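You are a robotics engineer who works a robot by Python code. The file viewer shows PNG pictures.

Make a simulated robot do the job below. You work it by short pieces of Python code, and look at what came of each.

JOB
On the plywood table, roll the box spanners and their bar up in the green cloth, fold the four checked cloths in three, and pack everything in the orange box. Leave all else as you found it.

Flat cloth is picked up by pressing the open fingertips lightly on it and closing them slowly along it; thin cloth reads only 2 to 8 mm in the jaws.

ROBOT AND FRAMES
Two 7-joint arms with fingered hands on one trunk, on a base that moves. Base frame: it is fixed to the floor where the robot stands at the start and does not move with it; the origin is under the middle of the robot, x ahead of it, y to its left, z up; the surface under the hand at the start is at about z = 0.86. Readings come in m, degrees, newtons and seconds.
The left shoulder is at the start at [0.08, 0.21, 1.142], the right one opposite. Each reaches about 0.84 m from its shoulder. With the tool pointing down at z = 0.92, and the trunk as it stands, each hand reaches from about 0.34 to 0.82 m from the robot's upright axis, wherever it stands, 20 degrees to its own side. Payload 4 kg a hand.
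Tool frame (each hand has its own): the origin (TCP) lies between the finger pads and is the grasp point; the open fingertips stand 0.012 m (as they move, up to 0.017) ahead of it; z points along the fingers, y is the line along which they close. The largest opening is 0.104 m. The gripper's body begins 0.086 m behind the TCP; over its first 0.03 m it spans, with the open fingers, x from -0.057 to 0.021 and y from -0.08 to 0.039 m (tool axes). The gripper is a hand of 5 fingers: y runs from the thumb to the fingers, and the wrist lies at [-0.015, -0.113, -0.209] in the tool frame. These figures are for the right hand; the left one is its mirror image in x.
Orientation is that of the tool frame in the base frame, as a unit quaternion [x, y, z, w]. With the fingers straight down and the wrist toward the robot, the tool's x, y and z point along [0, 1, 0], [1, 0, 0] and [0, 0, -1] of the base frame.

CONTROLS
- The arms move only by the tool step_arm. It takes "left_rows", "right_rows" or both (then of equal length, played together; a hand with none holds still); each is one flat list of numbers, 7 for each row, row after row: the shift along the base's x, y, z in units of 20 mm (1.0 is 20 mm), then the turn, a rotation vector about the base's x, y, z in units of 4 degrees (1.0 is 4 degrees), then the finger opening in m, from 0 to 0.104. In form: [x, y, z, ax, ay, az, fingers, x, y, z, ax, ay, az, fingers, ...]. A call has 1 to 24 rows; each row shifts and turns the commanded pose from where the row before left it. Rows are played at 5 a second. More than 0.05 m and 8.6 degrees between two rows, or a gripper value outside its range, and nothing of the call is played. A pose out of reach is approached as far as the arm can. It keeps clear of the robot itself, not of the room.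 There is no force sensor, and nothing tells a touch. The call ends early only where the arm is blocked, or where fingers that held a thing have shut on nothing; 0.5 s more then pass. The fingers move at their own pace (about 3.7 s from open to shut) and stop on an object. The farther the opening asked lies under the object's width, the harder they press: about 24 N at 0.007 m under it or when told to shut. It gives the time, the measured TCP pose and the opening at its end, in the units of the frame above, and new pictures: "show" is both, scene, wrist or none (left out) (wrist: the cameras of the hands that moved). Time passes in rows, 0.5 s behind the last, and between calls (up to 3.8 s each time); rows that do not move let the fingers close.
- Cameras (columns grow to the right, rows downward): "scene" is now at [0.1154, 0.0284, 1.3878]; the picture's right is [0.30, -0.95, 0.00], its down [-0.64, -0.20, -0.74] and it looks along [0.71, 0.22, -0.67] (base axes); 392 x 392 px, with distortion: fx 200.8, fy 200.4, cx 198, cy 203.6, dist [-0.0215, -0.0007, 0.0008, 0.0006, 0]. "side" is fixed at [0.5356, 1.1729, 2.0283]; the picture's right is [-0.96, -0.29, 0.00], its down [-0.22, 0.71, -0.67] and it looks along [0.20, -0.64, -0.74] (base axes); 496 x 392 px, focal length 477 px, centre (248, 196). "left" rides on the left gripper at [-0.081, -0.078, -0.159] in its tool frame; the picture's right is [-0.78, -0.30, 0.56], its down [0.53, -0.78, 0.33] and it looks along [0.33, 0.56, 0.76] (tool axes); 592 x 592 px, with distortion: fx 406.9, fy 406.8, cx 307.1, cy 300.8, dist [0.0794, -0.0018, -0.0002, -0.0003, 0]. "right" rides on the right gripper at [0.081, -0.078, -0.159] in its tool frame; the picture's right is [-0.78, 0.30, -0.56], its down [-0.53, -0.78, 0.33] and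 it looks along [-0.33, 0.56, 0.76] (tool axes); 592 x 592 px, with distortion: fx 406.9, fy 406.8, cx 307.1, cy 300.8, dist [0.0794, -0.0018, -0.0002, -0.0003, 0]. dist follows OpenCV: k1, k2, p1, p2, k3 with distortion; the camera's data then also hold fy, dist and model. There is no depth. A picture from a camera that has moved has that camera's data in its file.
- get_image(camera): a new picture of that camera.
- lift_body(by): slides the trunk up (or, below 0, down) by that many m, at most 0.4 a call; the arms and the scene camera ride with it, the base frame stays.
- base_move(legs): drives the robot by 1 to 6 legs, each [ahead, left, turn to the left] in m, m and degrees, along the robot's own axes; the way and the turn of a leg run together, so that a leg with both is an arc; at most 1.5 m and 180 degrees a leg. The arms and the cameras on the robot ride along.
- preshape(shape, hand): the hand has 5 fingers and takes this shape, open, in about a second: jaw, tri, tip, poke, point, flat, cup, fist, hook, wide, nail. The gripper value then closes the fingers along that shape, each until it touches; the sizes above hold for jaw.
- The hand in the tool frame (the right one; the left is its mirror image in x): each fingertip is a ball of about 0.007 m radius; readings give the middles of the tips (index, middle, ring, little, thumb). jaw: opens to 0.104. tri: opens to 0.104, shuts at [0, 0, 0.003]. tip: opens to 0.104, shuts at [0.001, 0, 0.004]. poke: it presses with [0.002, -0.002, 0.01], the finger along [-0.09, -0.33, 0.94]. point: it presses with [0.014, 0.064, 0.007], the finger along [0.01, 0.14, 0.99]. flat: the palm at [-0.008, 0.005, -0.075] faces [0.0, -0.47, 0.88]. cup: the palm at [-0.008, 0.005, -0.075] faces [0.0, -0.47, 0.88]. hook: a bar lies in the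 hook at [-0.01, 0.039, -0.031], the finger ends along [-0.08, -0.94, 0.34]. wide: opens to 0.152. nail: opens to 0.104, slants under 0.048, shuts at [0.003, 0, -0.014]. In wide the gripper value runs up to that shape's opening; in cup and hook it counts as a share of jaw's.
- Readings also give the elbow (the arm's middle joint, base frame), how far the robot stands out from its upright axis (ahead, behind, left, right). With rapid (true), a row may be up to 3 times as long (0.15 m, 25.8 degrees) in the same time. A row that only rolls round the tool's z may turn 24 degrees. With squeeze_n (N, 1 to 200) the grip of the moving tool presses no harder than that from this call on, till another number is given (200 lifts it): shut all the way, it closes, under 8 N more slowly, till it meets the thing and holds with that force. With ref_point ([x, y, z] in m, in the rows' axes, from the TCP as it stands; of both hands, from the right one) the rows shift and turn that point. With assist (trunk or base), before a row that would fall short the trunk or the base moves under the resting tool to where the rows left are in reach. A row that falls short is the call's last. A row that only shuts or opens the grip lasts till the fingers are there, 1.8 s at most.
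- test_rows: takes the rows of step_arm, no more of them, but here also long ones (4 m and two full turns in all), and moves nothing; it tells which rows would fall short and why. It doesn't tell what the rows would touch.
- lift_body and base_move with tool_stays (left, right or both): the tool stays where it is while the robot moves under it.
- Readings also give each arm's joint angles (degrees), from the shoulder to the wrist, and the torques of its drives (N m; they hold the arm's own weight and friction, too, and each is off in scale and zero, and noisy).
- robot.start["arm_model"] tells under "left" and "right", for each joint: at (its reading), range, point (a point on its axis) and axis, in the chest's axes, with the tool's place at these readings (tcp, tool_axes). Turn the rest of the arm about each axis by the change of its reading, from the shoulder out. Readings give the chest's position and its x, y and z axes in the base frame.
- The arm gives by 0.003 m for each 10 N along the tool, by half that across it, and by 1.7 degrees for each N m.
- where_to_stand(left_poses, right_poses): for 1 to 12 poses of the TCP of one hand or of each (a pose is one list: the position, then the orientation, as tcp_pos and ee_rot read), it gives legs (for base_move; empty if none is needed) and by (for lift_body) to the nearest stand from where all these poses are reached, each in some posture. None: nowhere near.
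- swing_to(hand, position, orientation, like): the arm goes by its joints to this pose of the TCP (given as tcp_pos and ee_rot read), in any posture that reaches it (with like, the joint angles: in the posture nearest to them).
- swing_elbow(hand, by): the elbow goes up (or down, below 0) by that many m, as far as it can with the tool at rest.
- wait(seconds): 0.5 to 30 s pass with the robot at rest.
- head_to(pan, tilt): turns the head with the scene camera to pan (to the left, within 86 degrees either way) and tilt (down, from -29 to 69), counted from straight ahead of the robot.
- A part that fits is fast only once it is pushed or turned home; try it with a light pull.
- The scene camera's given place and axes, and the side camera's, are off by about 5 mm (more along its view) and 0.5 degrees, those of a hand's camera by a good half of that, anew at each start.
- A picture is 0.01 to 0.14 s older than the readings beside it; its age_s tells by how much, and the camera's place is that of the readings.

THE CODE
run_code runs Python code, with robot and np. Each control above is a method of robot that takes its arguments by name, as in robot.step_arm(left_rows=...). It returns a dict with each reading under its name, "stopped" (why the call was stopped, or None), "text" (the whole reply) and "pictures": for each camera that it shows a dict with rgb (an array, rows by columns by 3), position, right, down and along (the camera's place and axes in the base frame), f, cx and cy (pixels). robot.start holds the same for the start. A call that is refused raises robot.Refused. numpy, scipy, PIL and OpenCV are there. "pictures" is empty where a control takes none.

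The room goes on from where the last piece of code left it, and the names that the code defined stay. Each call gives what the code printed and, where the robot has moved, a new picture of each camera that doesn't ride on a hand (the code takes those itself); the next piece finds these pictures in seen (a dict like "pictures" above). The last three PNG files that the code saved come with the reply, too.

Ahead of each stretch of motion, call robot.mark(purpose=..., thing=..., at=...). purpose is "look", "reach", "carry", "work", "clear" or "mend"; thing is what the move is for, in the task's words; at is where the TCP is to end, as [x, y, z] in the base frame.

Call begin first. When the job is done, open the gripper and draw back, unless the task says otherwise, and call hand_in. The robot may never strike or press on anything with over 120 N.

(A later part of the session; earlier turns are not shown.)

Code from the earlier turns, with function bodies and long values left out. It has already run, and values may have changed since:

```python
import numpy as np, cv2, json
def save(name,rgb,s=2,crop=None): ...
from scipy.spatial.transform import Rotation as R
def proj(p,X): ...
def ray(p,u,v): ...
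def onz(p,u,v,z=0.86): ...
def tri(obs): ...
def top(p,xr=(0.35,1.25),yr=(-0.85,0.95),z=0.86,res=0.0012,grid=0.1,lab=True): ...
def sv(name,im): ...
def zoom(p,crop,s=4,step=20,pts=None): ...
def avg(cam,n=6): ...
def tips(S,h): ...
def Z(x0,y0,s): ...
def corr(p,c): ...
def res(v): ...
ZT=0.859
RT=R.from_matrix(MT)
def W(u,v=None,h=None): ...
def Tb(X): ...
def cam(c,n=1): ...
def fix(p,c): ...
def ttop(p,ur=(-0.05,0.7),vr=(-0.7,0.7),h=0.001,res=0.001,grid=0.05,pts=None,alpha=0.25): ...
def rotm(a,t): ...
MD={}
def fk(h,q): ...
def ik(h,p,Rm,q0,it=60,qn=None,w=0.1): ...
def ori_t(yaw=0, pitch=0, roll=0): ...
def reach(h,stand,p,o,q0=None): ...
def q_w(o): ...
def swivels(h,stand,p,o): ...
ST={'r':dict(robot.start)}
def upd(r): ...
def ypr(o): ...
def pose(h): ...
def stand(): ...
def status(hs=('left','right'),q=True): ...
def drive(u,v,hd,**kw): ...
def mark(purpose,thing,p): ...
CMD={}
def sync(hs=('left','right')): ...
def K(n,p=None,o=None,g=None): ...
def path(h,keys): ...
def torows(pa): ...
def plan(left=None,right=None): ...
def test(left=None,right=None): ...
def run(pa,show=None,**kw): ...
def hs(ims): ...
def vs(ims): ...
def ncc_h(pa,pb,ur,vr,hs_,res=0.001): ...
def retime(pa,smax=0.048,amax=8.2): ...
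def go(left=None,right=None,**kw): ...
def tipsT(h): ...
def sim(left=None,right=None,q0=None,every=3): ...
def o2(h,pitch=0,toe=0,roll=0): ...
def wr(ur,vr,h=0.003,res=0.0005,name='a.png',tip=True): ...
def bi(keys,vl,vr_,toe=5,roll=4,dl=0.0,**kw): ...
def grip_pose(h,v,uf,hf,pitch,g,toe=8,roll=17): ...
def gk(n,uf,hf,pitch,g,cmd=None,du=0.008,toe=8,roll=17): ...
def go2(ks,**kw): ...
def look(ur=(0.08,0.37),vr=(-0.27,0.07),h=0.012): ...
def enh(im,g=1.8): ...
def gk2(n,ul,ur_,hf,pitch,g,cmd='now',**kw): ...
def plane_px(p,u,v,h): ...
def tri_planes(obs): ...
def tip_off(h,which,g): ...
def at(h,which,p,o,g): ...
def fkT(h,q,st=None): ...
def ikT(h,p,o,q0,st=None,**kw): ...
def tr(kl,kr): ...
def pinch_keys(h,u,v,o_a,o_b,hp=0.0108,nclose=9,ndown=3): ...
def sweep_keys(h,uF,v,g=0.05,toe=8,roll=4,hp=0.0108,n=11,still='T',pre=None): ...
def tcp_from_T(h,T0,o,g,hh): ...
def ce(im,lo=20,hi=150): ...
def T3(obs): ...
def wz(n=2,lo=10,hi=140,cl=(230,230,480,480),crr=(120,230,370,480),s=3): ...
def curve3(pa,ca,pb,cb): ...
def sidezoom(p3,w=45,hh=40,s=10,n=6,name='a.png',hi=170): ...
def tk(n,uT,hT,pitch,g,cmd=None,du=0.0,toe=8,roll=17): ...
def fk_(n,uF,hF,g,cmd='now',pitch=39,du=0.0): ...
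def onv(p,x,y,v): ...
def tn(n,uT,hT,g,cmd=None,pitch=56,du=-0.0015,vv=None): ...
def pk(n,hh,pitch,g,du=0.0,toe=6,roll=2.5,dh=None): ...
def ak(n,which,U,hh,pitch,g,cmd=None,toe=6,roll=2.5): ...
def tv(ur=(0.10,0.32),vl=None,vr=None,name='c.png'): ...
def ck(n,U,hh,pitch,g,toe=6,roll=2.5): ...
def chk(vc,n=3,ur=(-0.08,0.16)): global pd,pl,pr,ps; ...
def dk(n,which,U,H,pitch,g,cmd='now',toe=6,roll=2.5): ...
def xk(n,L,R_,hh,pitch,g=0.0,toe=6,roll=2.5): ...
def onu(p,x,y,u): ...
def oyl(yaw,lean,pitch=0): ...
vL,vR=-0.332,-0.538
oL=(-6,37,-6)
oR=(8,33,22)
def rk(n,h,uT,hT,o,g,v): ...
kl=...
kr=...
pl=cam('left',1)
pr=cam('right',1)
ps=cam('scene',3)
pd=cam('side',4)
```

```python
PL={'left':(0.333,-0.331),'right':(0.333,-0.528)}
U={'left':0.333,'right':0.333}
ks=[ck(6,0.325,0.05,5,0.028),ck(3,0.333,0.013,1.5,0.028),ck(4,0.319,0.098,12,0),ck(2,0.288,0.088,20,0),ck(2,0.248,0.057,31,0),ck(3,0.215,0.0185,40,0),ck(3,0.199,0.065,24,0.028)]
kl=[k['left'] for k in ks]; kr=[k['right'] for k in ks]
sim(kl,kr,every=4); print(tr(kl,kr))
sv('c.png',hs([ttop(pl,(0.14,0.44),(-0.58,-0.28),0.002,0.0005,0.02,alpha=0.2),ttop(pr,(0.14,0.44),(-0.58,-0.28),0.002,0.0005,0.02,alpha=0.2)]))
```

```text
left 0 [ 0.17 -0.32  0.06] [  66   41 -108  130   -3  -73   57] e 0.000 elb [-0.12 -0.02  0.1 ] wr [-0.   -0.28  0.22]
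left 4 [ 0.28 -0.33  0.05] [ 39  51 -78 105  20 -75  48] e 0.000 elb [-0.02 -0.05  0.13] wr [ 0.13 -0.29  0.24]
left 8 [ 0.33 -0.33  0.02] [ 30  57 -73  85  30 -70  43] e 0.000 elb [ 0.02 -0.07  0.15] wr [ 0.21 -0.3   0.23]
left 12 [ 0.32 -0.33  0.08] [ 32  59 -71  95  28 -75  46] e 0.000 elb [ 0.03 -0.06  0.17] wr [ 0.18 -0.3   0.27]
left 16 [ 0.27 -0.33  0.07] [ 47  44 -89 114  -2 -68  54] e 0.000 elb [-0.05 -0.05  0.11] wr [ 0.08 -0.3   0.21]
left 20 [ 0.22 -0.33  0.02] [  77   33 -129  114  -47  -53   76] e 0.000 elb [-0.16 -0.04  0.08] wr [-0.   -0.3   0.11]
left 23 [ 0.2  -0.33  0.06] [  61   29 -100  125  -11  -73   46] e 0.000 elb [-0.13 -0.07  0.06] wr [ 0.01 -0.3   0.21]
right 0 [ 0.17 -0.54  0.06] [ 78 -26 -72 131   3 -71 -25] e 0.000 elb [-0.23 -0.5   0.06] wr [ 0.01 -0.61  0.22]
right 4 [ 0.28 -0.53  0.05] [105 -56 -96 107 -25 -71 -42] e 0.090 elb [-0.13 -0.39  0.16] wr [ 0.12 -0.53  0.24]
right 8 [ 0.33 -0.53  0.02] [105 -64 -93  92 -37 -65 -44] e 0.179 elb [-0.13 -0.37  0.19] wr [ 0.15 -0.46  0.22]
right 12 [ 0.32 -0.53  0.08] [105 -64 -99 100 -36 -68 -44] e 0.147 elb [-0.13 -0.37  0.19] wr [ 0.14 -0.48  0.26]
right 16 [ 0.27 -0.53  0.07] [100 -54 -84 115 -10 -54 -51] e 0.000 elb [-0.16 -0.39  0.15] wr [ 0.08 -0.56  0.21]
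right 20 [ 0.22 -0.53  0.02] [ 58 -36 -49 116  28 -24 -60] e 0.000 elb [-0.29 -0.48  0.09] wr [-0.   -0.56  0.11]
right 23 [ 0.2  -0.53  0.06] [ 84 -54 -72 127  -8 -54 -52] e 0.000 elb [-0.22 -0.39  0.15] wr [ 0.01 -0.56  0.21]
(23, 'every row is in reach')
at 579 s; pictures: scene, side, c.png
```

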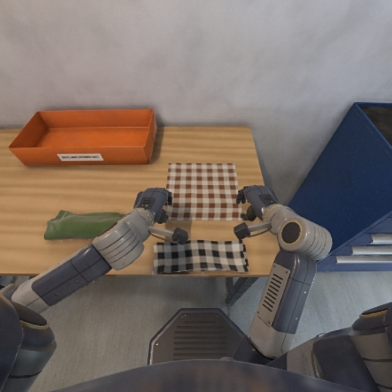

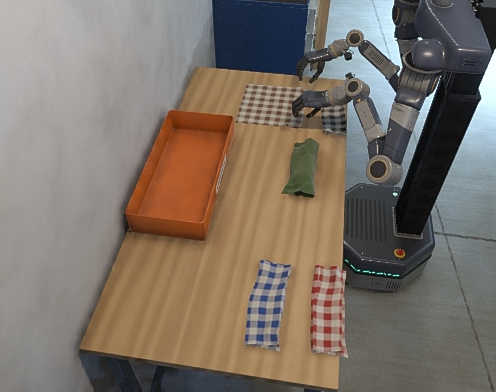

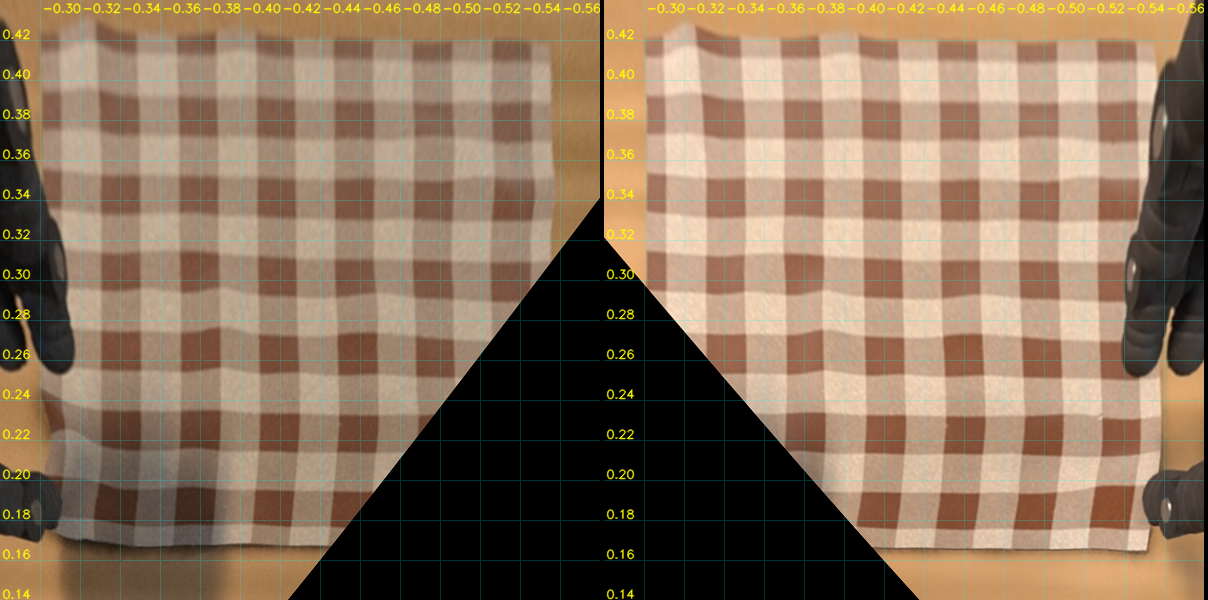

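```python
PL={'left':(0.335,-0.331),'right':(0.334,-0.527)}
mark('reach','brown checked cloth',(0.335,-0.43,0.04))
r=drive(-0.335,-0.424,0.0,tool_stays='both'); sync()
for h in CMD: CMD[h][6]=0.028
status()
ks=[ck(4,0.27,0.062,9,0.028),ck(4,0.331,0.036,2,0.028)]
kl=[k['left'] for k in ks]; kr=[k['right'] for k in ks]
print(tr(kl,kr))
```

```text
left [ 0.1687 -0.3233  0.0595] [-5.9 19.9 -4. ] open 0.0295 elb [-0.14 -0.03  0.11] ('q', [54.4, 45.1, -92.5, 118.2, 5.7, -68.5, 54.2], 'tq', [0.32, 6.51, 3.52, 5.12, -0.85, 0.78, -0.03])
right [ 0.1734 -0.5419  0.0591] [ 7.  19.   8.1] open 0.0272 elb [-0.22 -0.44  0.1 ] ('q', [106.5, -41.0, -90.9, 117.3, -2.5, -71.8, -39.2], 'tq', [-0.59, -6.87, -3.13, 4.27, 1.34, 0.98, -0.01])
t 582.1 stand [-0.333 -0.424 -0.1    0.04 ] stopped None
(8, 'right hand would fall short: row 1, 2, 3, 4, 5, 6, 7, 8 (row 1: joint 1 at its end (1 is at the shoulder); short by 0.016 m and 2.0 degrees; another posture of the arm reaches the last pose; with assist the robot looks for a place')
at 582 s; pictures: scene, side
```

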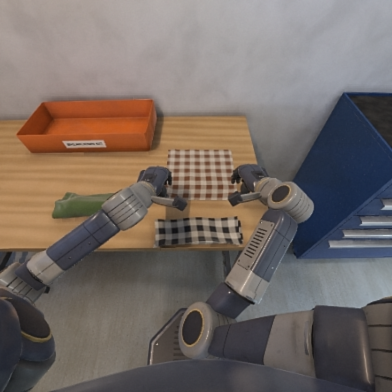

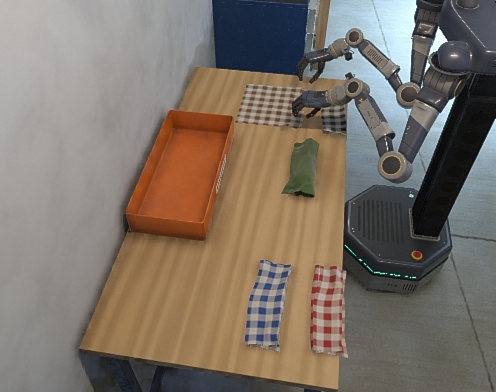

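```python
su,sv_,sy,lift=stand(); Rb=R.from_euler('z',sy,degrees=True).inv(); c=np.array([su,sv_,1.142+lift-ZT])
def fkT(h,q):
    x,Rc,pts,axs=fk(h,q); return Rb.inv().apply(x)+c, Rb.inv()*R.from_matrix(Rc), Rb.inv().apply(pts)+c
q0=np.array(ST['r']['right_joint angles'],float)
print(fkT('right',q0)[0])
for P,pit in (((0.27,-0.527,0.10),9),((0.30,-0.527,0.07),5),((0.22,-0.535,0.10),14)):
  for qn in ([40,60,-75,100,25,-70,40],[50,45,-80,105,15,-65,30]):
    o=ori_t(*o2('right',pit,6,2.5))
    q1,e,pts=ik('right',Rb.apply(np.array(P)-c),(Rb*o).as_matrix(),qn,qn=np.array(qn,float))
    print(P,q1.round(),'e %.4f'%e,'elb',fkT('right',q1)[2][3].round(2))
    print('   ',[fkT('right',q0+(q1-q0)*s)[0].round(2).tolist() for s in (0.15,0.3,0.5,0.7,0.85)])
    print('   elb',[fkT('right',q0+(q1-q0)*s)[2][3].round(2).tolist() for s in (0.15,0.3,0.5,0.7,0.85)])
```

```text
[ 0.16801241 -0.54457127  0.06142634]
(0.27, -0.527, 0.1) [ 31.  64. -70.  91.  32. -74.  44.] e 0.0000 elb [-0.04 -0.79  0.18]
    [[0.13, -0.52, -0.01], [0.1, -0.53, -0.06], [0.11, -0.57, -0.09], [0.16, -0.59, -0.06], [0.22, -0.58, 0.01]]
   elb [[-0.26, -0.51, 0.05], [-0.28, -0.59, 0.03], [-0.25, -0.69, 0.03], [-0.18, -0.77, 0.07], [-0.11, -0.8, 0.12]]
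(0.27, -0.527, 0.1) [ 29.  60. -65.  91.  29. -76.  40.] e 0.0000 elb [-0.04 -0.78  0.17]
    [[0.13, -0.52, -0.01], [0.1, -0.53, -0.06], [0.11, -0.57, -0.09], [0.16, -0.6, -0.06], [0.22, -0.58, 0.01]]
   elb [[-0.26, -0.5, 0.05], [-0.28, -0.58, 0.03], [-0.26, -0.69, 0.03], [-0.18, -0.76, 0.06], [-0.11, -0.79, 0.11]]
(0.3, -0.527, 0.07) [ 27.  64. -69.  79.  36. -69.  40.] e 0.0000 elb [-0.03 -0.77  0.19]
    [[0.13, -0.51, -0.02], [0.1, -0.52, -0.08], [0.1, -0.56, -0.12], [0.17, -0.59, -0.09], [0.24, -0.58, -0.03]]
   elb [[-0.26, -0.51, 0.05], [-0.28, -0.59, 0.03], [-0.25, -0.7, 0.03], [-0.17, -0.77, 0.07], [-0.1, -0.79, 0.12]]
(0.3, -0.527, 0.07) [ 26.  61. -65.  79.  33. -71.  37.] e 0.0000 elb [-0.03 -0.76  0.17]
    [[0.13, -0.51, -0.02], [0.1, -0.52, -0.08], [0.1, -0.57, -0.12], [0.17, -0.6, -0.09], [0.24, -0.58, -0.03]]
   elb [[-0.26, -0.5, 0.05], [-0.28, -0.58, 0.03], [-0.25, -0.69, 0.03], [-0.17, -0.76, 0.06], [-0.1, -0.78, 0.11]]
(0.22, -0.535, 0.1) [ 39.  57. -74. 106.  23. -76.  48.] e 0.0000 elb [-0.08 -0.81  0.16]
    [[0.13, -0.53, 0.01], [0.11, -0.54, -0.03], [0.11, -0.57, -0.05], [0.14, -0.58, -0.02], [0.18, -0.57, 0.03]]
   elb [[-0.26, -0.5, 0.05], [-0.28, -0.58, 0.03], [-0.26, -0.68, 0.03], [-0.2, -0.76, 0.06], [-0.14, -0.8, 0.1]]
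(0.22, -0.535, 0.1) [ 37.  52. -69. 106.  20. -78.  42.] e 0.0000 elb [-0.08 -0.79  0.13]
    [[0.13, -0.53, 0.01], [0.11, -0.54, -0.03], [0.11, -0.57, -0.05], [0.14, -0.58, -0.02], [0.18, -0.57, 0.03]]
   elb [[-0.26, -0.5, 0.06], [-0.28, -0.57, 0.03], [-0.27, -0.67, 0.02], [-0.21, -0.75, 0.05], [-0.15, -0.78, 0.08]]
at 582 s; pictures: none, as the robot has not moved
```

```python
x0,R0_,_,_=fk('right',q0); q=q0.copy(); man=[]
for i in range(60):
    x,Rc,pts,axs=fk('right',q); J=np.vstack([np.cross(axs,x-pts).T,0.3*axs.T]); n=np.linalg.svd(J)[2][-1]
    if i==0: n*=np.sign(n[1])
    else: n*=np.sign(n@nprev)
    nprev=n; q=q+4*n; q,e,pts=ik('right',x0,R0_,q); man.append((q.copy(),fkT('right',q)[2][3]))
for q,e in man[::4]: print(q.round().astype(int),e.round(3))
il=int(np.argmin([m[1][2] for m in man])); print('lowest',man[il])
ks=[ck(4,0.27,0.062,9,0.028),ck(4,0.331,0.036,2,0.028),ck(4,0.319,0.098,12,0),ck(2,0.288,0.088,20,0),ck(2,0.248,0.057,31,0),ck(3,0.215,0.0185,40,0)]
for k in (il,il+8):
    print('from',man[k][0].round()); sim(None,[k_['right'] for k_ in ks],q0=man[k][0],every=4)
```

```text
[105 -40 -91 117  -2 -72 -38] [-0.224 -0.444  0.094]
[105 -40 -92 117  -2 -72 -38] [-0.225 -0.447  0.092]
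[105 -40 -92 117  -2 -72 -38] [-0.225 -0.447  0.092]
[105 -40 -92 117  -2 -72 -38] [-0.225 -0.447  0.092]
[105 -40 -92 117  -2 -72 -38] [-0.225 -0.447  0.092]
[105 -40 -92 117  -2 -72 -38] [-0.225 -0.447  0.092]
[105 -40 -92 117  -2 -72 -38] [-0.225 -0.447  0.092]
[105 -40 -92 117  -2 -72 -38] [-0.225 -0.447  0.092]
[105 -40 -92 117  -2 -72 -38] [-0.225 -0.447  0.092]
[105 -40 -92 117  -2 -72 -38] [-0.225 -0.447  0.092]
[105 -40 -92 117  -2 -72 -38] [-0.225 -0.447  0.092]
[105 -40 -92 117  -2 -72 -38] [-0.225 -0.447  0.092]
[105 -40 -92 117  -2 -72 -38] [-0.225 -0.447  0.092]
[105 -40 -92 117  -2 -72 -38] [-0.225 -0.447  0.092]
[105 -40 -92 117  -2 -72 -38] [-0.225 -0.447  0.092]
lowest (array([105.        , -39.6327015 , -91.72557844, 117.33229406,  -2.10620919, -71.85773544, -37.77449414]), array([-0.2248285 , -0.44667907,  0.09221666]))
from [105. -40. -92. 117.  -2. -72. -38.]
right 0 [ 0.17 -0.54  0.06] [105 -41 -92 116  -3 -71 -38] e 0.021 elb [-0.22 -0.44  0.1 ] wr [ 0.   -0.6   0.22]
right 4 [ 0.27 -0.53  0.06] [105 -64 -97  94 -35 -64 -45] e 0.168 elb [-0.2  -0.37  0.19] wr [ 0.07 -0.47  0.24]
right 8 [ 0.33 -0.53  0.04] [105 -64 -98  81 -40 -64 -43] e 0.285 elb [-0.2  -0.37  0.19] wr [ 0.09 -0.41  0.22]
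right 12 [ 0.32 -0.53  0.1 ] [ 105  -64 -102   90  -35  -63  -45] e 0.234 elb [-0.2  -0.37  0.19] wr [ 0.08 -0.44  0.25]
right 16 [ 0.25 -0.53  0.06] [105 -51 -87 103  -2 -44 -56] e 0.017 elb [-0.21 -0.4   0.14] wr [ 0.04 -0.55  0.18]
right 19 [ 0.22 -0.53  0.02] [ 86 -34 -74 103  22 -27 -59] e 0.000 elb [-0.29 -0.47  0.08] wr [-0.   -0.56  0.11]
from [105. -40. -92. 117.  -2. -72. -38.]
right 0 [ 0.17 -0.54  0.06] [105 -41 -92 116  -3 -71 -38] e 0.021 elb [-0.22 -0.44  0.1 ] wr [ 0.   -0.6   0.22]
right 4 [ 0.27 -0.53  0.06] [105 -64 -97  94 -35 -64 -45] e 0.168 elb [-0.2  -0.37  0.19] wr [ 0.07 -0.47  0.24]
right 8 [ 0.33 -0.53  0.04] [105 -64 -98  81 -40 -64 -43] e 0.285 elb [-0.2  -0.37  0.19] wr [ 0.09 -0.41  0.22]
right 12 [ 0.32 -0.53  0.1 ] [ 105  -64 -102   90  -35  -63  -45] e 0.234 elb [-0.2  -0.37  0.19] wr [ 0.08 -0.44  0.25]
right 16 [ 0.25 -0.53  0.06] [105 -51 -87 103  -2 -44 -56] e 0.017 elb [-0.21 -0.4   0.14] wr [ 0.04 -0.55  0.18]
right 19 [ 0.22 -0.53  0.02] [ 86 -34 -74 103  22 -27 -59] e 0.000 elb [-0.29 -0.47  0.08] wr [-0.   -0.56  0.11]
at 582 s; pictures: none, as the robot has not moved
```

```python
def sweep(h,q0,sg,N=70,st=4):
    x0,R0_,_,_=fk(h,q0); q=q0.copy(); man=[]
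    for i in range(N):
        x,Rc,pts,axs=fk(h,q); J=np.vstack([np.cross(axs,x-pts).T,0.3*axs.T]); n=np.linalg.svd(J)[2][-1]
        n*=np.sign(n[0])*sg if i==0 else np.sign(n@nprev)
        nprev=n; q=q+st*n
        for _ in range(4):
            x,Rc,pts,axs=fk(h,q); J=np.vstack([np.cross(axs,x-pts).T,0.3*axs.T]); e=np.r_[x0-x,0.3*R.from_matrix(R0_@Rc.T).as_rotvec()]
            q=q+np.degrees(np.linalg.pinv(J)@e)
        man.append((q.copy(),fkT(h,q)[2][3]))
    return man
for sg in (1,-1):
    man=sweep('right',q0,sg); print(sg)
    for q,e in man[::5]: print(q.round().astype(int),e.round(3))
print(MD['right']['ax'].round(2),MD['right']['pt'].round(3),MD['right']['at'])
```

```text
1
[107 -39 -92 117  -2 -72 -37] [-0.221 -0.452  0.088]
[ 109  -27 -102  117    2  -72  -24] [-0.23  -0.505  0.054]
[ 117  -18 -115  117    4  -71  -15] [-0.233 -0.552  0.036]
[ 128  -13 -129  117    6  -71   -8] [-0.232 -0.582  0.028]
[ 141  -11 -144  117    7  -71   -5] [-0.232 -0.602  0.026]
[ 154   -9 -158  117    7  -70   -2] [-0.231 -0.616  0.024]
[ 168   -9 -173  117    8  -70    0] [-0.23  -0.628  0.024]
[ 181   -9 -187  117    8  -70    3] [-0.229 -0.639  0.024]
[ 194   -9 -202  117    9  -69    5] [-0.227 -0.651  0.024]
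[ 208  -11 -217  117    9  -69    8] [-0.225 -0.665  0.025]
[ 220  -13 -231  117   10  -68   12] [-0.222 -0.685  0.028]
[ 232  -18 -246  117   11  -67   18] [-0.216 -0.715  0.036]
[ 239  -27 -258  117   13  -65   28] [-0.203 -0.761  0.054]
[ 242  -39 -268  117   15  -62   40] [-0.184 -0.81   0.088]
-1
[106 -43 -89 117  -3 -72 -42] [-0.215 -0.432  0.106]
[108 -56 -82 117  -7 -71 -55] [-0.198 -0.392  0.159]
[110 -69 -76 117 -10 -69 -69] [-0.175 -0.366  0.219]
[114 -81 -69 117 -12 -66 -82] [-0.15  -0.358  0.282]
[119 -92 -62 117 -14 -63 -95] [-0.123 -0.368  0.344]
[ 126 -102  -54  117  -15  -60 -109] [-0.098 -0.392  0.399]
[ 134 -111  -44  117  -16  -57 -122] [-0.075 -0.429  0.444]
[ 143 -118  -34  117  -15  -54 -134] [-0.057 -0.473  0.478]
[ 153 -122  -23  117  -14  -52 -146] [-0.043 -0.52   0.5  ]
[ 164 -125  -11  117  -12  -50 -158] [-0.033 -0.568  0.513]
[ 175 -126    0  117  -10  -48 -169] [-0.026 -0.616  0.516]
[ 185 -125   12  117   -7  -47 -181] [-0.023 -0.663  0.512]
[ 195 -122   23  117   -4  -46 -193] [-0.024 -0.71   0.5  ]
[ 205 -118   34  117   -1  -45 -206] [-0.028 -0.756  0.479]
[[ 0.    0.   -1.  ]
 [ 0.91 -0.42  0.  ]
 [ 0.4   0.85 -0.34]
 [ 0.56 -0.52 -0.64]
 [ 0.71 -0.09  0.7 ]
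 [-0.07 -1.   -0.06]
 [ 0.6   0.   -0.8 ]] [[ 0.078 -0.212  0.07 ]
 [ 0.078 -0.212 -0.   ]
 [ 0.114 -0.136 -0.031]
 [ 0.183  0.044 -0.116]
 [ 0.243  0.019 -0.043]
 [ 0.387 -0.     0.1  ]
 [ 0.43   0.     0.044]] [-64.9   69.95  43.06  91.88 -59.1  -97.41  -5.24]
at 582 s; pictures: none, as the robot has not moved
```

```python
res=[]
for P in [(u,v,h) for u in (0.14,0.2,0.26) for v in (-0.53,-0.58) for h in (0.14,0.2,0.26)]:
  for pit in (10,25):
    for qn in ([40,60,-75,100,25,-70,40],[55,35,-75,115,15,-65,30],[55,20,-65,120,10,-70,15]):
        o=ori_t(*o2('right',pit,6,2.5))
        q1,e,pts=ik('right',Rb.apply(np.array(P)-c),(Rb*o).as_matrix(),qn,qn=np.array(qn,float),it=40,w=0.3)
        if e>1e-3 or q1[1]<15: continue
        pa_=np.array([fkT('right',q0+(q1-q0)*s)[0] for s in np.linspace(0,1,11)])
        res.append((pa_[:,2].min().round(3),P,pit,q1.round().astype(int).tolist(),pa_[:,0].min().round(2)))
res.sort(key=lambda x:-x[0])
for r_ in res[:14]: print(r_)
print(tr(None,[K(3,(0.165,-0.535,0.115),o2('right',20,6,6),0.028)]))
```

```text
(np.float64(0.024), (0.14, -0.58, 0.14), 25, [61, 50, -84, 131, 14, -76, 46], np.float64(0.12))
(np.float64(0.02), (0.14, -0.58, 0.14), 25, [58, 36, -75, 131, 10, -79, 32], np.float64(0.11))
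(np.float64(0.012), (0.14, -0.58, 0.14), 25, [50, 26, -63, 131, 7, -81, 20], np.float64(0.1))
(np.float64(0.012), (0.14, -0.58, 0.2), 25, [52, 60, -68, 132, 27, -87, 47], np.float64(0.11))
(np.float64(0.009), (0.14, -0.53, 0.14), 25, [47, 50, -83, 129, 7, -85, 53], np.float64(0.1))
(np.float64(0.007), (0.14, -0.58, 0.2), 25, [48, 52, -61, 132, 23, -91, 38], np.float64(0.1))
(np.float64(0.005), (0.14, -0.53, 0.14), 25, [43, 38, -74, 129, 2, -85, 40], np.float64(0.1))
(np.float64(0.001), (0.14, -0.53, 0.2), 25, [39, 62, -69, 129, 20, -94, 54], np.float64(0.09))
(np.float64(-0.0), (0.14, -0.58, 0.26), 25, [47, 72, -56, 129, 40, -95, 49], np.float64(0.1))
(np.float64(-0.001), (0.14, -0.53, 0.14), 25, [36, 29, -64, 129, -2, -85, 30], np.float64(0.09))
(np.float64(-0.001), (0.14, -0.58, 0.2), 25, [40, 43, -52, 132, 18, -94, 29], np.float64(0.09))
(np.float64(-0.004), (0.14, -0.53, 0.2), 25, [34, 53, -62, 129, 15, -97, 45], np.float64(0.09))
(np.float64(-0.005), (0.14, -0.58, 0.14), 10, [51, 60, -71, 123, 36, -89, 46], np.float64(0.1))
(np.float64(-0.005), (0.14, -0.58, 0.26), 25, [42, 66, -50, 129, 35, -99, 43], np.float64(0.09))
(3, 'every row is in reach')
at 582 s; pictures: scene, side
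```

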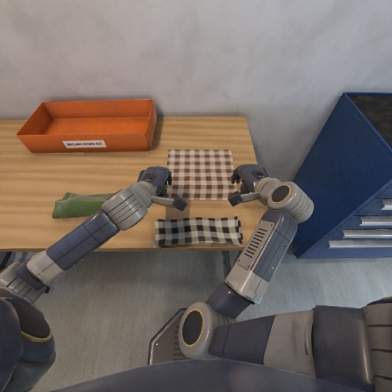

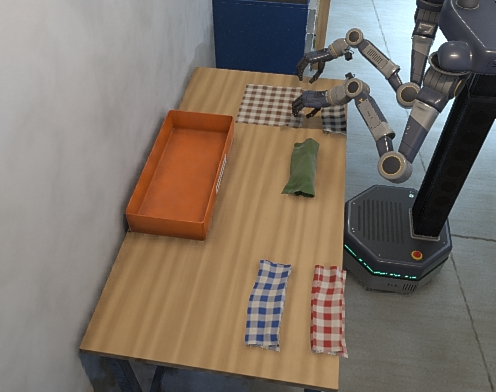

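```python
mark('mend','brown checked cloth',(0.16,-0.545,0.14))
go(None,[K(3,(0.155,-0.54,0.13),o2('right',22,6,6),0.028)])
q0=np.array(ST['r']['right_joint angles'],float)
su,sv_,sy,lift=stand(); Rb=R.from_euler('z',sy,degrees=True).inv(); c=np.array([su,sv_,1.142+lift-ZT])
res=[]
for P in [(u,v,h) for u in (0.14,0.17,0.2) for v in (-0.54,-0.57) for h in (0.10,0.13,0.16)]:
  for pit in (15,25):
    for qn in ([60,55,-85,125,15,-75,50],[55,35,-75,115,15,-65,30]):
        o=ori_t(*o2('right',pit,6,2.5))
        q1,e,pts=ik('right',Rb.apply(np.array(P)-c),(Rb*o).as_matrix(),qn,qn=np.array(qn,float),it=40,w=0.3)
        if e>1e-3 or q1[1]<25: continue
        pa_=np.array([fkT('right',q0+(q1-q0)*s)[0] for s in np.linspace(0,1,11)])
        res.append((float((pa_[:,2].min()-min(P[2],0.13)).round(3)),float(pa_[:,2].min().round(3)),P,pit,q1.round().astype(int).tolist()))
res.sort(key=lambda x:-x[0])
for r_ in res[:14]: print(r_)
```

```text
right at [ 0.1547 -0.5404  0.1302] [ 6.2 21.7  3.5] err mm [-0.3 -0.4  0.2] deg 0.4 open 0.0272 q [106, -47, -102, 126, -16, -78, -37] elb [-0.21 -0.42  0.12]
(-0.043, 0.057, (0.14, -0.57, 0.1), 25, [66, 28, -87, 128, 2, -71, 30])
(-0.046, 0.054, (0.14, -0.57, 0.1), 25, [65, 49, -97, 128, 5, -70, 53])
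(-0.054, 0.046, (0.14, -0.54, 0.1), 25, [56, 27, -84, 127, -4, -75, 34])
(-0.056, 0.044, (0.14, -0.54, 0.1), 25, [56, 48, -95, 127, 1, -75, 56])
(-0.063, 0.037, (0.17, -0.57, 0.1), 25, [60, 50, -91, 123, 8, -68, 51])
(-0.065, 0.035, (0.17, -0.57, 0.1), 25, [58, 32, -79, 123, 5, -70, 31])
(-0.07, 0.03, (0.14, -0.57, 0.1), 15, [57, 54, -85, 125, 22, -79, 50])
(-0.073, 0.027, (0.17, -0.54, 0.1), 25, [52, 50, -90, 121, 4, -72, 55])
(-0.074, 0.026, (0.17, -0.54, 0.1), 25, [50, 32, -78, 121, 0, -73, 36])
(-0.076, 0.024, (0.14, -0.57, 0.1), 15, [53, 38, -74, 125, 15, -84, 34])
(-0.077, 0.053, (0.14, -0.57, 0.13), 25, [61, 53, -89, 130, 11, -75, 51])
(-0.079, 0.021, (0.14, -0.54, 0.1), 15, [49, 54, -84, 124, 18, -83, 54])
(-0.08, 0.05, (0.14, -0.57, 0.16), 25, [56, 57, -81, 131, 18, -81, 52])
(-0.081, 0.049, (0.14, -0.57, 0.13), 25, [57, 34, -77, 130, 7, -78, 32])
at 583 s; pictures: scene, side
```

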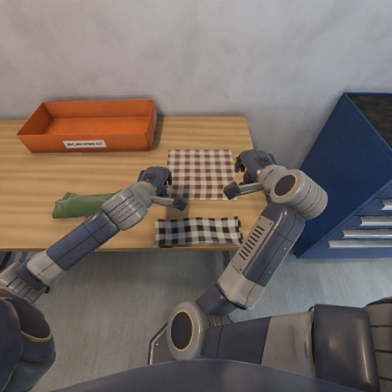

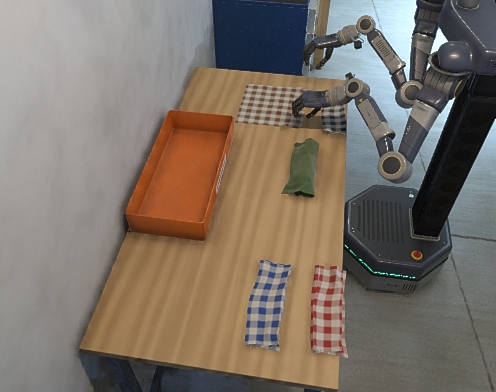

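```python
P=np.array([0.14,-0.57,0.108]); o=ori_t(*o2('right',25,6,2.5))
```

```text
at 583 s; pictures: none, as the robot has not moved
```

```python
mark('mend','brown checked cloth',P)
try:
    r=upd(robot.swing_to(hand='right',position=[float(x) for x in W(P)],orientation=[float(x) for x in (RT*o).as_quat()],like=[64,50,-94,129,7,-72,52]))
    sync(('right',)); CMD['right'][6]=0.028; status()
except robot.Refused as e: print('refused',e)
ks=[ck(4,0.26,0.075,10,0.028),ck(4,0.331,0.036,2,0.028)]
kl=[k['left'] for k in ks]; kr=[k['right'] for k in ks]
print(tr(kl,kr)); sim(None,kr,every=4)
```

```text
refused it found no way there; nothing moved
(8, 'right hand would fall short: row 2, 3, 4, 5, 6, 7, 8 (row 2: joint 1, 2 at its end (1 is at the shoulder); short by 0.026 m and 3.0 degrees; another posture of the arm reaches the last pose; with assist the robot looks for a place')
right 0 [ 0.16 -0.54  0.13] [ 105  -49 -101  125  -17  -76  -38] e 0.007 elb [-0.22 -0.42  0.12] wr [-0.02 -0.59  0.28]
right 4 [ 0.26 -0.53  0.08] [105 -64 -98  97 -35 -65 -44] e 0.151 elb [-0.2  -0.37  0.19] wr [ 0.07 -0.48  0.25]
right 8 [ 0.33 -0.53  0.04] [105 -64 -98  81 -40 -64 -43] e 0.285 elb [-0.2  -0.37  0.19] wr [ 0.09 -0.41  0.22]
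at 583 s; pictures: scene, side
```

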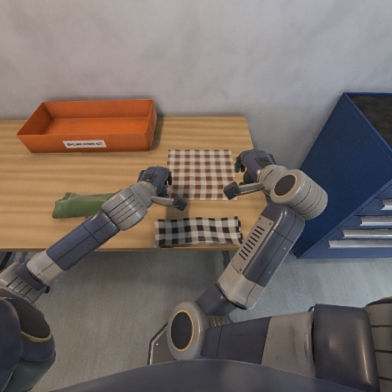

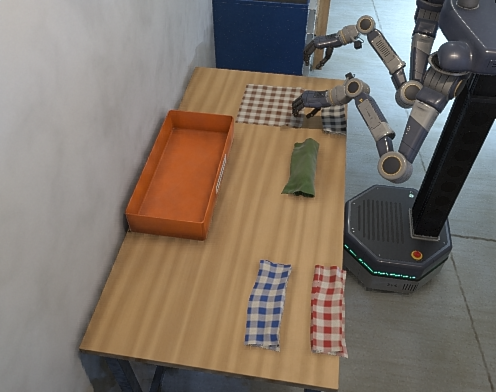

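```python
import itertools
res=[]
for q1,q2,q3,q4,q6 in itertools.product((60,75,90),(10,25,40),(-70,-85,-100,-115),(130,136,141),(-72,-60)):
    qb=np.array([q1,q2,q3,q4,0,q6,q2*0.95+2.0]); pa_=np.array([fkT('right',q0+(qb-q0)*s)[0] for s in np.linspace(0,1,9)])
    p,o_,pts=fkT('right',qb)
    if -0.62<p[1]<-0.5 and p[2]>0.07:
        res.append((float((pa_[:,2].min()-min(p[2],pa_[0,2])).round(3)),float(pa_[:,2].min().round(3)),p.round(3).tolist(),ypr(o_).round().tolist(),qb.round().astype(int).tolist(),pts[3].round(2).tolist()))
res.sort(key=lambda x:-x[0])
for r_ in [x for x in res if x[4][1]>=25][:16]: print(r_)
```

```text
(0.0, 0.086, [0.041, -0.513, 0.086], [23.0, 21.0, -3.0], [75, 40, -115, 141, 0, -72, 40], [-0.22, -0.83, 0.1])
(0.0, 0.105, [0.092, -0.526, 0.105], [16.0, 30.0, 1.0], [90, 25, -115, 136, 0, -60, 26], [-0.27, -0.77, 0.05])
(0.0, 0.101, [0.063, -0.542, 0.101], [14.0, 24.0, -0.0], [90, 25, -115, 141, 0, -72, 26], [-0.27, -0.77, 0.05])
(-0.0, 0.086, [0.091, -0.577, 0.086], [11.0, 26.0, -1.0], [90, 40, -115, 136, 0, -60, 40], [-0.27, -0.84, 0.1])
(-0.0, 0.086, [0.063, -0.594, 0.086], [8.0, 21.0, -3.0], [90, 40, -115, 141, 0, -72, 40], [-0.27, -0.84, 0.1])
(0.0, 0.117, [0.078, -0.559, 0.117], [13.0, 30.0, 1.0], [90, 40, -115, 141, 0, -60, 40], [-0.27, -0.84, 0.1])
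(-0.002, 0.13, [0.079, -0.516, 0.14], [17.0, 35.0, 2.0], [90, 25, -115, 141, 0, -60, 26], [-0.27, -0.77, 0.05])
(-0.013, 0.119, [0.094, -0.505, 0.179], [20.0, 41.0, 1.0], [75, 25, -100, 141, 0, -60, 26], [-0.24, -0.77, 0.05])
(-0.013, 0.119, [0.116, -0.6, 0.179], [5.0, 41.0, 1.0], [90, 25, -100, 141, 0, -60, 26], [-0.27, -0.77, 0.05])
(-0.016, 0.089, [0.128, -0.527, 0.104], [16.0, 31.0, -1.0], [75, 25, -100, 130, 0, -60, 26], [-0.24, -0.77, 0.05])
(-0.016, 0.09, [0.096, -0.541, 0.107], [14.0, 26.0, -2.0], [75, 25, -100, 136, 0, -72, 26], [-0.24, -0.77, 0.05])
(-0.021, 0.111, [0.102, -0.534, 0.177], [17.0, 40.0, -1.0], [75, 40, -100, 141, 0, -60, 40], [-0.22, -0.83, 0.1])
(-0.023, 0.109, [0.111, -0.514, 0.146], [18.0, 36.0, 0.0], [75, 25, -100, 136, 0, -60, 26], [-0.24, -0.77, 0.05])
(-0.023, 0.108, [0.13, -0.613, 0.145], [3.0, 36.0, 0.0], [90, 25, -100, 136, 0, -60, 26], [-0.27, -0.77, 0.05])
(-0.024, 0.058, [0.106, -0.511, 0.082], [21.0, 23.0, -7.0], [60, 40, -100, 130, 0, -72, 40], [-0.17, -0.82, 0.1])
(-0.024, 0.058, [0.126, -0.609, 0.082], [6.0, 23.0, -6.0], [75, 40, -100, 130, 0, -72, 40], [-0.22, -0.83, 0.1])
at 583 s; pictures: none, as the robot has not moved
```

```python
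for qb in ([75,30,-100,130,0,-60,31],[75,25,-100,136,0,-72,26],[90,25,-115,136,0,-60,26]):
    p,o_,pts=fkT('right',np.array(qb,float))
    mark('mend','brown checked cloth',p)
    try:
        r=upd(robot.swing_to(hand='right',position=[float(x) for x in W(p)],orientation=[float(x) for x in (RT*o_).as_quat()],like=[float(x) for x in qb]))
        sync(('right',)); CMD['right'][6]=0.028; status(); break
    except robot.Refused as e: print(qb,'refused',e)
ks=[ck(4,0.26,0.075,10,0.028),ck(4,0.331,0.036,2,0.028)]
kl=[k['left'] for k in ks]; kr=[k['right'] for k in ks]
print(tr(kl,kr)); sim(None,kr,every=4)
```

```text
[75, 30, -100, 130, 0, -60, 31] refused it found no way there; nothing moved
[75, 25, -100, 136, 0, -72, 26] refused it found no way there; nothing moved
[90, 25, -115, 136, 0, -60, 26] refused it found no way there; nothing moved
(8, 'right hand would fall short: row 2, 3, 4, 5, 6, 7, 8 (row 2: joint 1, 2 at its end (1 is at the shoulder); short by 0.026 m and 3.0 degrees; another posture of the arm reaches the last pose; with assist the robot looks for a place')
right 0 [ 0.16 -0.54  0.13] [ 105  -49 -101  125  -17  -76  -38] e 0.007 elb [-0.22 -0.42  0.12] wr [-0.02 -0.59  0.28]
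right 4 [ 0.26 -0.53  0.08] [105 -64 -98  97 -35 -65 -44] e 0.151 elb [-0.2  -0.37  0.19] wr [ 0.07 -0.48  0.25]
right 8 [ 0.33 -0.53  0.04] [105 -64 -98  81 -40 -64 -43] e 0.285 elb [-0.2  -0.37  0.19] wr [ 0.09 -0.41  0.22]
at 583 s; pictures: scene, side
```

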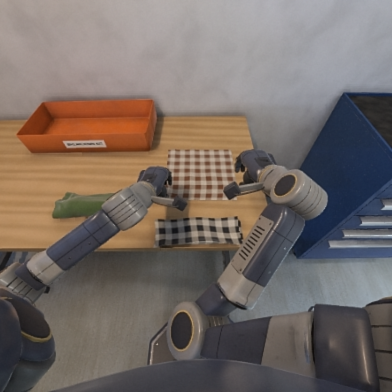

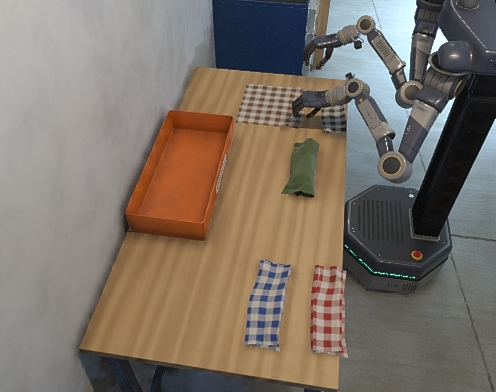

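```python
def simq(h,keys,q):
    p=retime({h:path(h,keys)})[h]
    for x in p: q,e,pts=ik(h,Rb.apply(x[:3]-c),(Rb*ori_t(*x[3:6])).as_matrix(),q,it=15)
    return q,e
def line(h,q,P0,o0,P1,o1,n=12,pr_=False):
    for s in np.linspace(0,1,n+1)[1:]:
        q,e,pts=ik(h,Rb.apply(np.array(P0)*(1-s)+np.array(P1)*s-c),(Rb*ori_t(*(np.array(o0)*(1-s)+np.array(o1)*s))).as_matrix(),q,it=15)
        if pr_: print('    ',q.round().astype(int),round(e,3),fkT(h,q)[2][3].round(2))
    return q,e
for P,pit in (((0.13,-0.54,0.09),32),((0.11,-0.54,0.09),32),((0.09,-0.54,0.09),30),((0.12,-0.54,0.07),36)):
    o=o2('right',pit,6,6); q1,e=simq('right',[K(4,P,o,0.028)],q0.copy()); print(P,pit,q1.round(),e,fkT('right',q1)[2][3].round(3))
    man=sweep('right',q1,1,N=25); 
    if man[3][0][1]<q1[1]: man=sweep('right',q1,-1,N=25)
    for q,el in man[3::4]:
        qq,e=line('right',q.copy(),P,o,(0.30,-0.527,0.06),o2('right',6,6,2.5))
        print('   ',q.round().astype(int),el.round(3),'->',qq.round().astype(int),round(e,3))
```

```text
(0.13, -0.54, 0.09) 32 [ 76. -35. -71. 129.   3. -53. -37.] 2.5761576039786733e-07 [-0.317 -0.467  0.083]
    [ 70 -27 -70 129   0 -53 -25] [-0.321 -0.511  0.058] -> [105 -64 -99  89 -38 -65 -43] 0.225
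    [ 62 -19 -67 129  -2 -53 -15] [-0.32  -0.553  0.042] -> [105 -64 -99  89 -38 -65 -43] 0.225
    [ 52 -13 -60 129  -4 -53  -7] [-0.317 -0.586  0.033] -> [ 21  53 -53  79  24 -73  30] 0.0
    [ 40 -10 -51 129  -5 -54  -2] [-0.314 -0.607  0.03 ] -> [ 18  50 -46  79  20 -74  26] 0.0
    [ 28  -8 -40 129  -5 -54   1] [-0.311 -0.62   0.028] -> [ 13  47 -37  79  15 -76  21] 0.0
    [ 17  -7 -30 129  -6 -54   3] [-0.309 -0.63   0.027] -> [  7  44 -27  79  11 -77  16] 0.0
(0.11, -0.54, 0.09) 32 [ 68. -37. -64. 132.   4. -52. -37.] 3.1557712481313286e-07 [-0.341 -0.469  0.088]
    [ 61 -29 -62 132   1 -52 -26] [-0.345 -0.511  0.065] -> [105 -64 -99  89 -38 -65 -43] 0.225
    [ 52 -22 -57 132  -2 -52 -16] [-0.345 -0.549  0.05 ] -> [ 23  55 -56  79  25 -72  32] 0.0
    [ 41 -17 -50 132  -4 -52  -9] [-0.342 -0.58   0.041] -> [ 19  51 -49  79  21 -74  27] 0.0
    [ 30 -14 -41 132  -5 -52  -3] [-0.338 -0.603  0.036] -> [ 14  47 -39  79  16 -75  22] 0.0
    [ 18 -12 -31 132  -6 -53   1] [-0.335 -0.621  0.034] -> [  8  45 -29  79  12 -77  17] 0.0
    [  6 -11 -21 132  -7 -53   4] [-0.332 -0.635  0.032] -> [  2  43 -19  79   7 -77  12] 0.0
(0.09, -0.54, 0.09) 30 [ 64. -39. -61. 136.   2. -54. -37.] 3.9547482701762836e-07 [-0.356 -0.467  0.096]
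    [ 57 -31 -58 136  -1 -54 -26] [-0.36  -0.508  0.072] -> [105 -64 -99  89 -38 -65 -43] 0.225
    [ 47 -25 -53 136  -3 -54 -16] [-0.36  -0.546  0.056] -> [ 22  54 -55  79  25 -72  31] 0.0
    [ 37 -20 -46 136  -5 -54  -8] [-0.356 -0.579  0.046] -> [ 18  50 -47  79  20 -74  26] 0.0
    [ 25 -17 -37 136  -7 -55  -2] [-0.352 -0.604  0.04 ] -> [ 13  46 -37  79  15 -76  21] 0.0
    [ 14 -15 -28 136  -8 -55   2] [-0.348 -0.623  0.037] -> [  7  44 -26  79  10 -77  16] 0.0
    [  2 -14 -18 136  -9 -56   6] [-0.344 -0.639  0.036] -> [  0  42 -15  79   5 -78  11] 0.0
(0.12, -0.54, 0.07) 36 [ 61. -35. -55. 128.  13. -41. -41.] 2.509081015373288e-07 [-0.358 -0.486  0.084]
    [ 52 -29 -51 128   8 -40 -31] [-0.363 -0.521  0.067] -> [105 -64 -99  89 -38 -65 -43] 0.225
    [ 43 -24 -46 128   4 -39 -21] [-0.364 -0.554  0.055] -> [ 22  54 -55  79  24 -72  31] 0.0
    [ 33 -21 -39 128   0 -39 -12] [-0.363 -0.582  0.048] -> [ 17  49 -45  79  19 -75  25] 0.0
    [ 22 -18 -31 128  -3 -39  -5] [-0.36  -0.605  0.043] -> [ 11  46 -34  79  14 -76  20] 0.0
    [ 10 -16 -22 128  -6 -40   1] [-0.357 -0.625  0.04 ] -> [  4  43 -23  79   9 -77  14] 0.0
    [ -1 -15 -13 128  -8 -40   6] [-0.353 -0.642  0.039] -> [ -3  42 -11  79   3 -78   9] 0.0
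at 583 s; pictures: none, as the robot has not moved
```

```python
P=(0.118,-0.545,0.09)
mark('mend','brown checked cloth',P)
go(None,[K(3,P,o2('right',32,6,6),0.028)])
q1=np.array(ST['r']['right_joint angles'],float); el=Tb(ST['r']['right_elbow']); print(el)
man=sweep('right',q1,1,N=25)
if man[3][0][1]<q1[1]: man=sweep('right',q1,-1,N=25)
for q,e_ in man[1::2]:
    qq,e=line('right',q.copy(),P,o2('right',32,6,6),(0.30,-0.527,0.06),o2('right',6,6,2.5))
    print('   ',q.round().astype(int),(e_-fkT('right',q1)[2][3]).round(3),'->',qq.round().astype(int),round(e,3))
ks=[ck(5,0.26,0.075,10,0.028),ck(4,0.331,0.036,2,0.028)]
kl=[k['left'] for k in ks]; kr=[k['right'] for k in ks]
print(tr(kl,kr))
```

```text
right at [ 0.1181 -0.5453  0.09  ] [ 6.9 32.   2.1] err mm [ 0.1 -0.3 -0. ] deg 0.3 open 0.0272 q [70, -36, -64, 132, 6, -53, -38] elb [-0.33 -0.47  0.08]
[-0.3311646 -0.4701053  0.085    ]
    [ 66 -32 -63 132   5 -52 -32] [-0.003 -0.021 -0.012] -> [105 -64 -99  89 -38 -65 -43] 0.225
    [ 62 -28 -61 132   3 -52 -27] [-0.005 -0.041 -0.022] -> [105 -64 -99  89 -38 -65 -43] 0.225
    [ 58 -24 -59 132   2 -52 -22] [-0.006 -0.061 -0.03 ] -> [105 -64 -99  89 -38 -65 -43] 0.225
    [ 53 -21 -56 132   1 -52 -18] [-0.006 -0.079 -0.037] -> [ 22  54 -56  79  25 -72  31] 0.0
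    [ 47 -19 -52 132   0 -52 -14] [-0.006 -0.095 -0.041] -> [ 21  53 -52  79  23 -73  30] 0.0
    [ 42 -17 -48 132  -1 -52 -10] [-0.005 -0.109 -0.045] -> [ 19  51 -48  79  21 -74  27] 0.0
    [ 36 -15 -44 132  -2 -52  -7] [-0.003 -0.121 -0.047] -> [ 17  49 -44  79  19 -75  25] 0.0
    [ 30 -14 -39 132  -3 -52  -5] [-0.002 -0.131 -0.049] -> [ 14  47 -39  79  16 -75  22] 0.0
    [ 25 -13 -34 132  -3 -52  -3] [-0.001 -0.14  -0.05 ] -> [ 11  46 -34  79  14 -76  20] 0.0
    [ 19 -12 -29 132  -4 -52  -1] [ 0.    -0.148 -0.051] -> [  8  44 -29  79  11 -77  17] 0.0
    [ 13 -12 -24 132  -4 -52   1] [ 0.002 -0.155 -0.052] -> [  5  43 -24  79   9 -77  15] 0.0
    [  7 -11 -19 132  -4 -52   2] [ 0.003 -0.161 -0.052] -> [  2  42 -18  79   7 -77  12] 0.0
(9, 'every row is in reach')
at 584 s; pictures: scene, side
```

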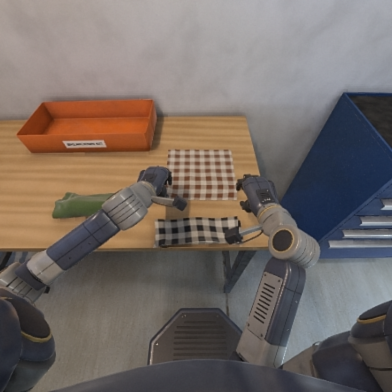

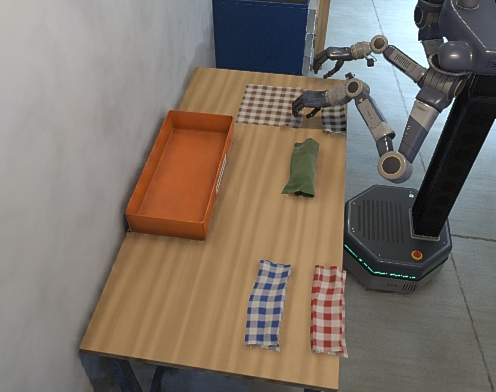

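```python
mark('mend','brown checked cloth',P)
r=upd(robot.swing_elbow(hand='right',by=-0.04)); status(('right',))
sync(('right',)); CMD['right'][6]=0.028
ks=[ck(5,0.26,0.07,10,0.028),ck(4,0.333,0.034,1.5,0.028)]
kl=[k['left'] for k in ks]; kr=[k['right'] for k in ks]
t=tr(kl,kr); print(t)
if 'every row' in t[1]:
    mark('reach','brown checked cloth',(0.333,-0.43,0.034))
    go(kl,kr)
    pl,pr=cam('left',2),cam('right',2); tv((0.24,0.44))
```

```text
right [ 0.1182 -0.5456  0.0899] [ 6.8 32.   2.3] open 0.0272 elb [-0.34 -0.54  0.05] ('q', [55.1, -22.5, -57.6, 132.3, 1.2, -52.2, -19.2], 'tq', [-0.17, -1.98, -1.34, 5.5, 0.48, 1.22, -0.18])
t 585.3 stand [-0.333 -0.424 -0.1    0.04 ] stopped None
(9, 'every row is in reach')
left at [ 0.3334 -0.3317  0.034 ] [-6.   1.6 -2.1] err mm [ 0.4 -0.7  0. ] deg 0.2 open 0.0295 q [22, 65, -70, 67, 39, -64, 37] elb [-0.01 -0.1   0.19]
right at [ 0.333  -0.5266  0.0344] [6.1 1.2 2.5] err mm [0.  0.4 0.4] deg 0.4 open 0.0272 q [18, 57, -52, 67, 29, -69, 27] elb [-0.02 -0.72  0.15]
at 588 s; pictures: scene, side, c.png
```

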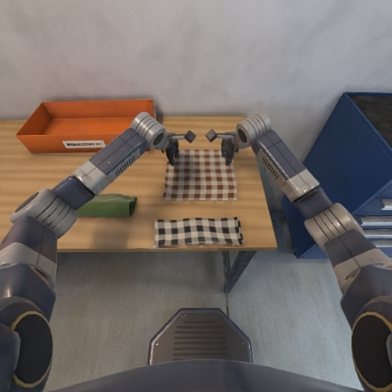

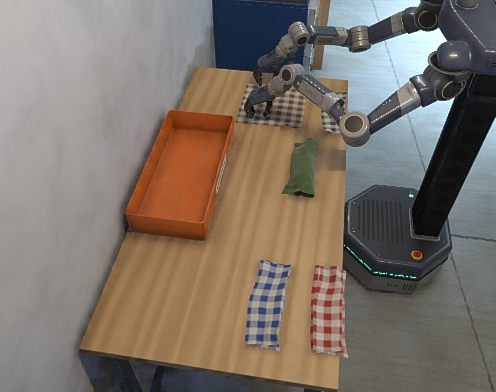

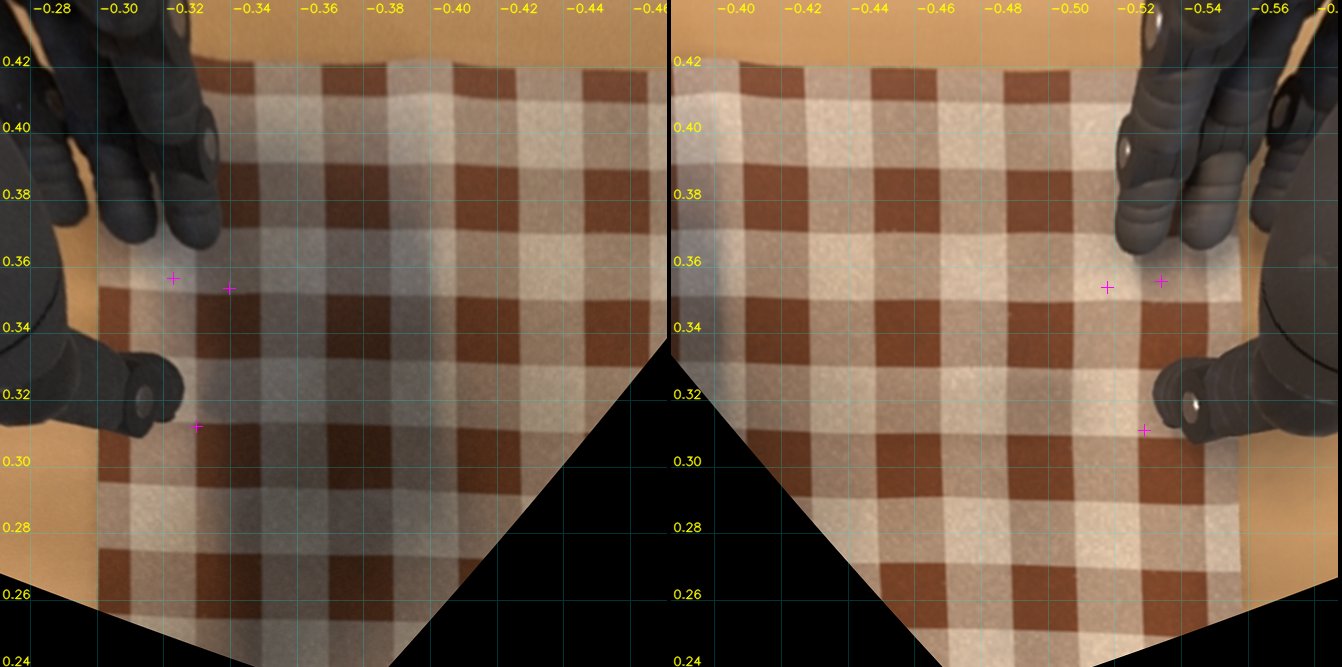

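```python
U={'left':0.3355,'right':0.334}
mark('reach','brown checked cloth',(0.335,-0.43,0.013))
go2([ck(3,U,0.0155,1.5,0.028),ck(2,U,0.0130,1.5,0.028)],squeeze_n=4)
print(tipsT('left').round(4),tipsT('right').round(4))
```

```text
left at [ 0.3359 -0.3315  0.014 ] [-5.9  1.7 -2.1] err mm [ 0.4 -0.5  1. ] deg 0.4 open 0.0295 q [21, 64, -70, 65, 37, -61, 37] elb [-0.01 -0.1   0.18]
right at [ 0.3335 -0.5271  0.0141] [6.1 1.4 2.5] err mm [-0.5 -0.1  1.1] deg 0.2 open 0.0275 q [18, 56, -54, 66, 29, -66, 27] elb [-0.03 -0.72  0.15]
[[ 0.356  -0.3396  0.0108]
 [ 0.359  -0.3226  0.0101]
 [ 0.3605 -0.3064  0.0144]
 [ 0.3635 -0.2909  0.0253]
 [ 0.3146 -0.3297  0.0097]] [[ 0.3543 -0.5186  0.0107]
 [ 0.3561 -0.5348  0.0104]
 [ 0.3584 -0.5524  0.0119]
 [ 0.3603 -0.5678  0.0249]
 [ 0.3112 -0.5295  0.011 ]]
at 589 s; pictures: scene, side
```

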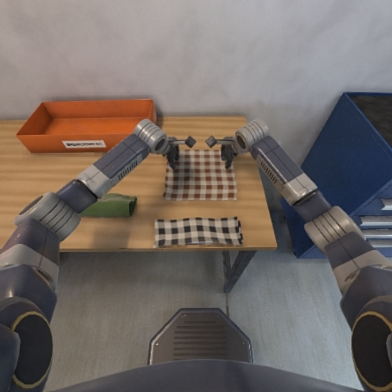

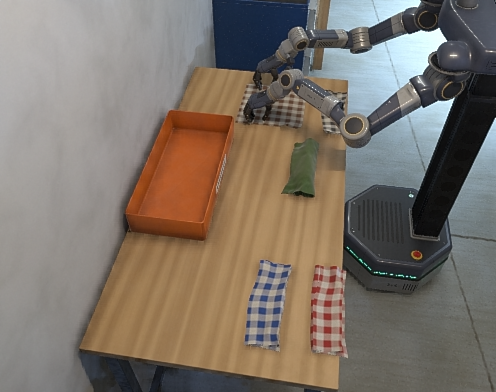

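```python
mark('work','brown checked cloth',(0.335,-0.43,0.04))
go2([ck(11,U,0.0129,2,0.0)],squeeze_n=4)
go2([ck(3,U,0.0132,2,0.0),ck(4,U,0.04,4,0.0)],squeeze_n=14)
pl,pr=wz(2,10,200)
```

```text
left at [ 0.3356 -0.3317  0.015 ] [-6.   1.8 -2.1] err mm [ 0.1 -0.7  2.1] deg 0.3 open 0.0 q [21, 64, -70, 65, 37, -61, 37] elb [-0.01 -0.1   0.18]
right at [ 0.3336 -0.5265  0.015 ] [6.1 2.  2.5] err mm [-0.4  0.5  2.1] deg 0.2 open 0.0 q [18, 55, -54, 66, 28, -66, 27] elb [-0.03 -0.72  0.14]
left at [ 0.3357 -0.3314  0.0403] [-5.9  3.9 -1.8] err mm [ 0.2 -0.4  0.3] deg 0.4 open 0.0 q [23, 65, -70, 69, 37, -63, 39] elb [-0.01 -0.09  0.19]
right at [ 0.3339 -0.5269  0.04  ] [6.2 3.8 2.2] err mm [-0.1  0.1  0. ] deg 0.3 open 0.0 q [19, 56, -53, 69, 28, -68, 28] elb [-0.03 -0.73  0.15]
at 595 s; pictures: scene, side, a.png, b.png
```

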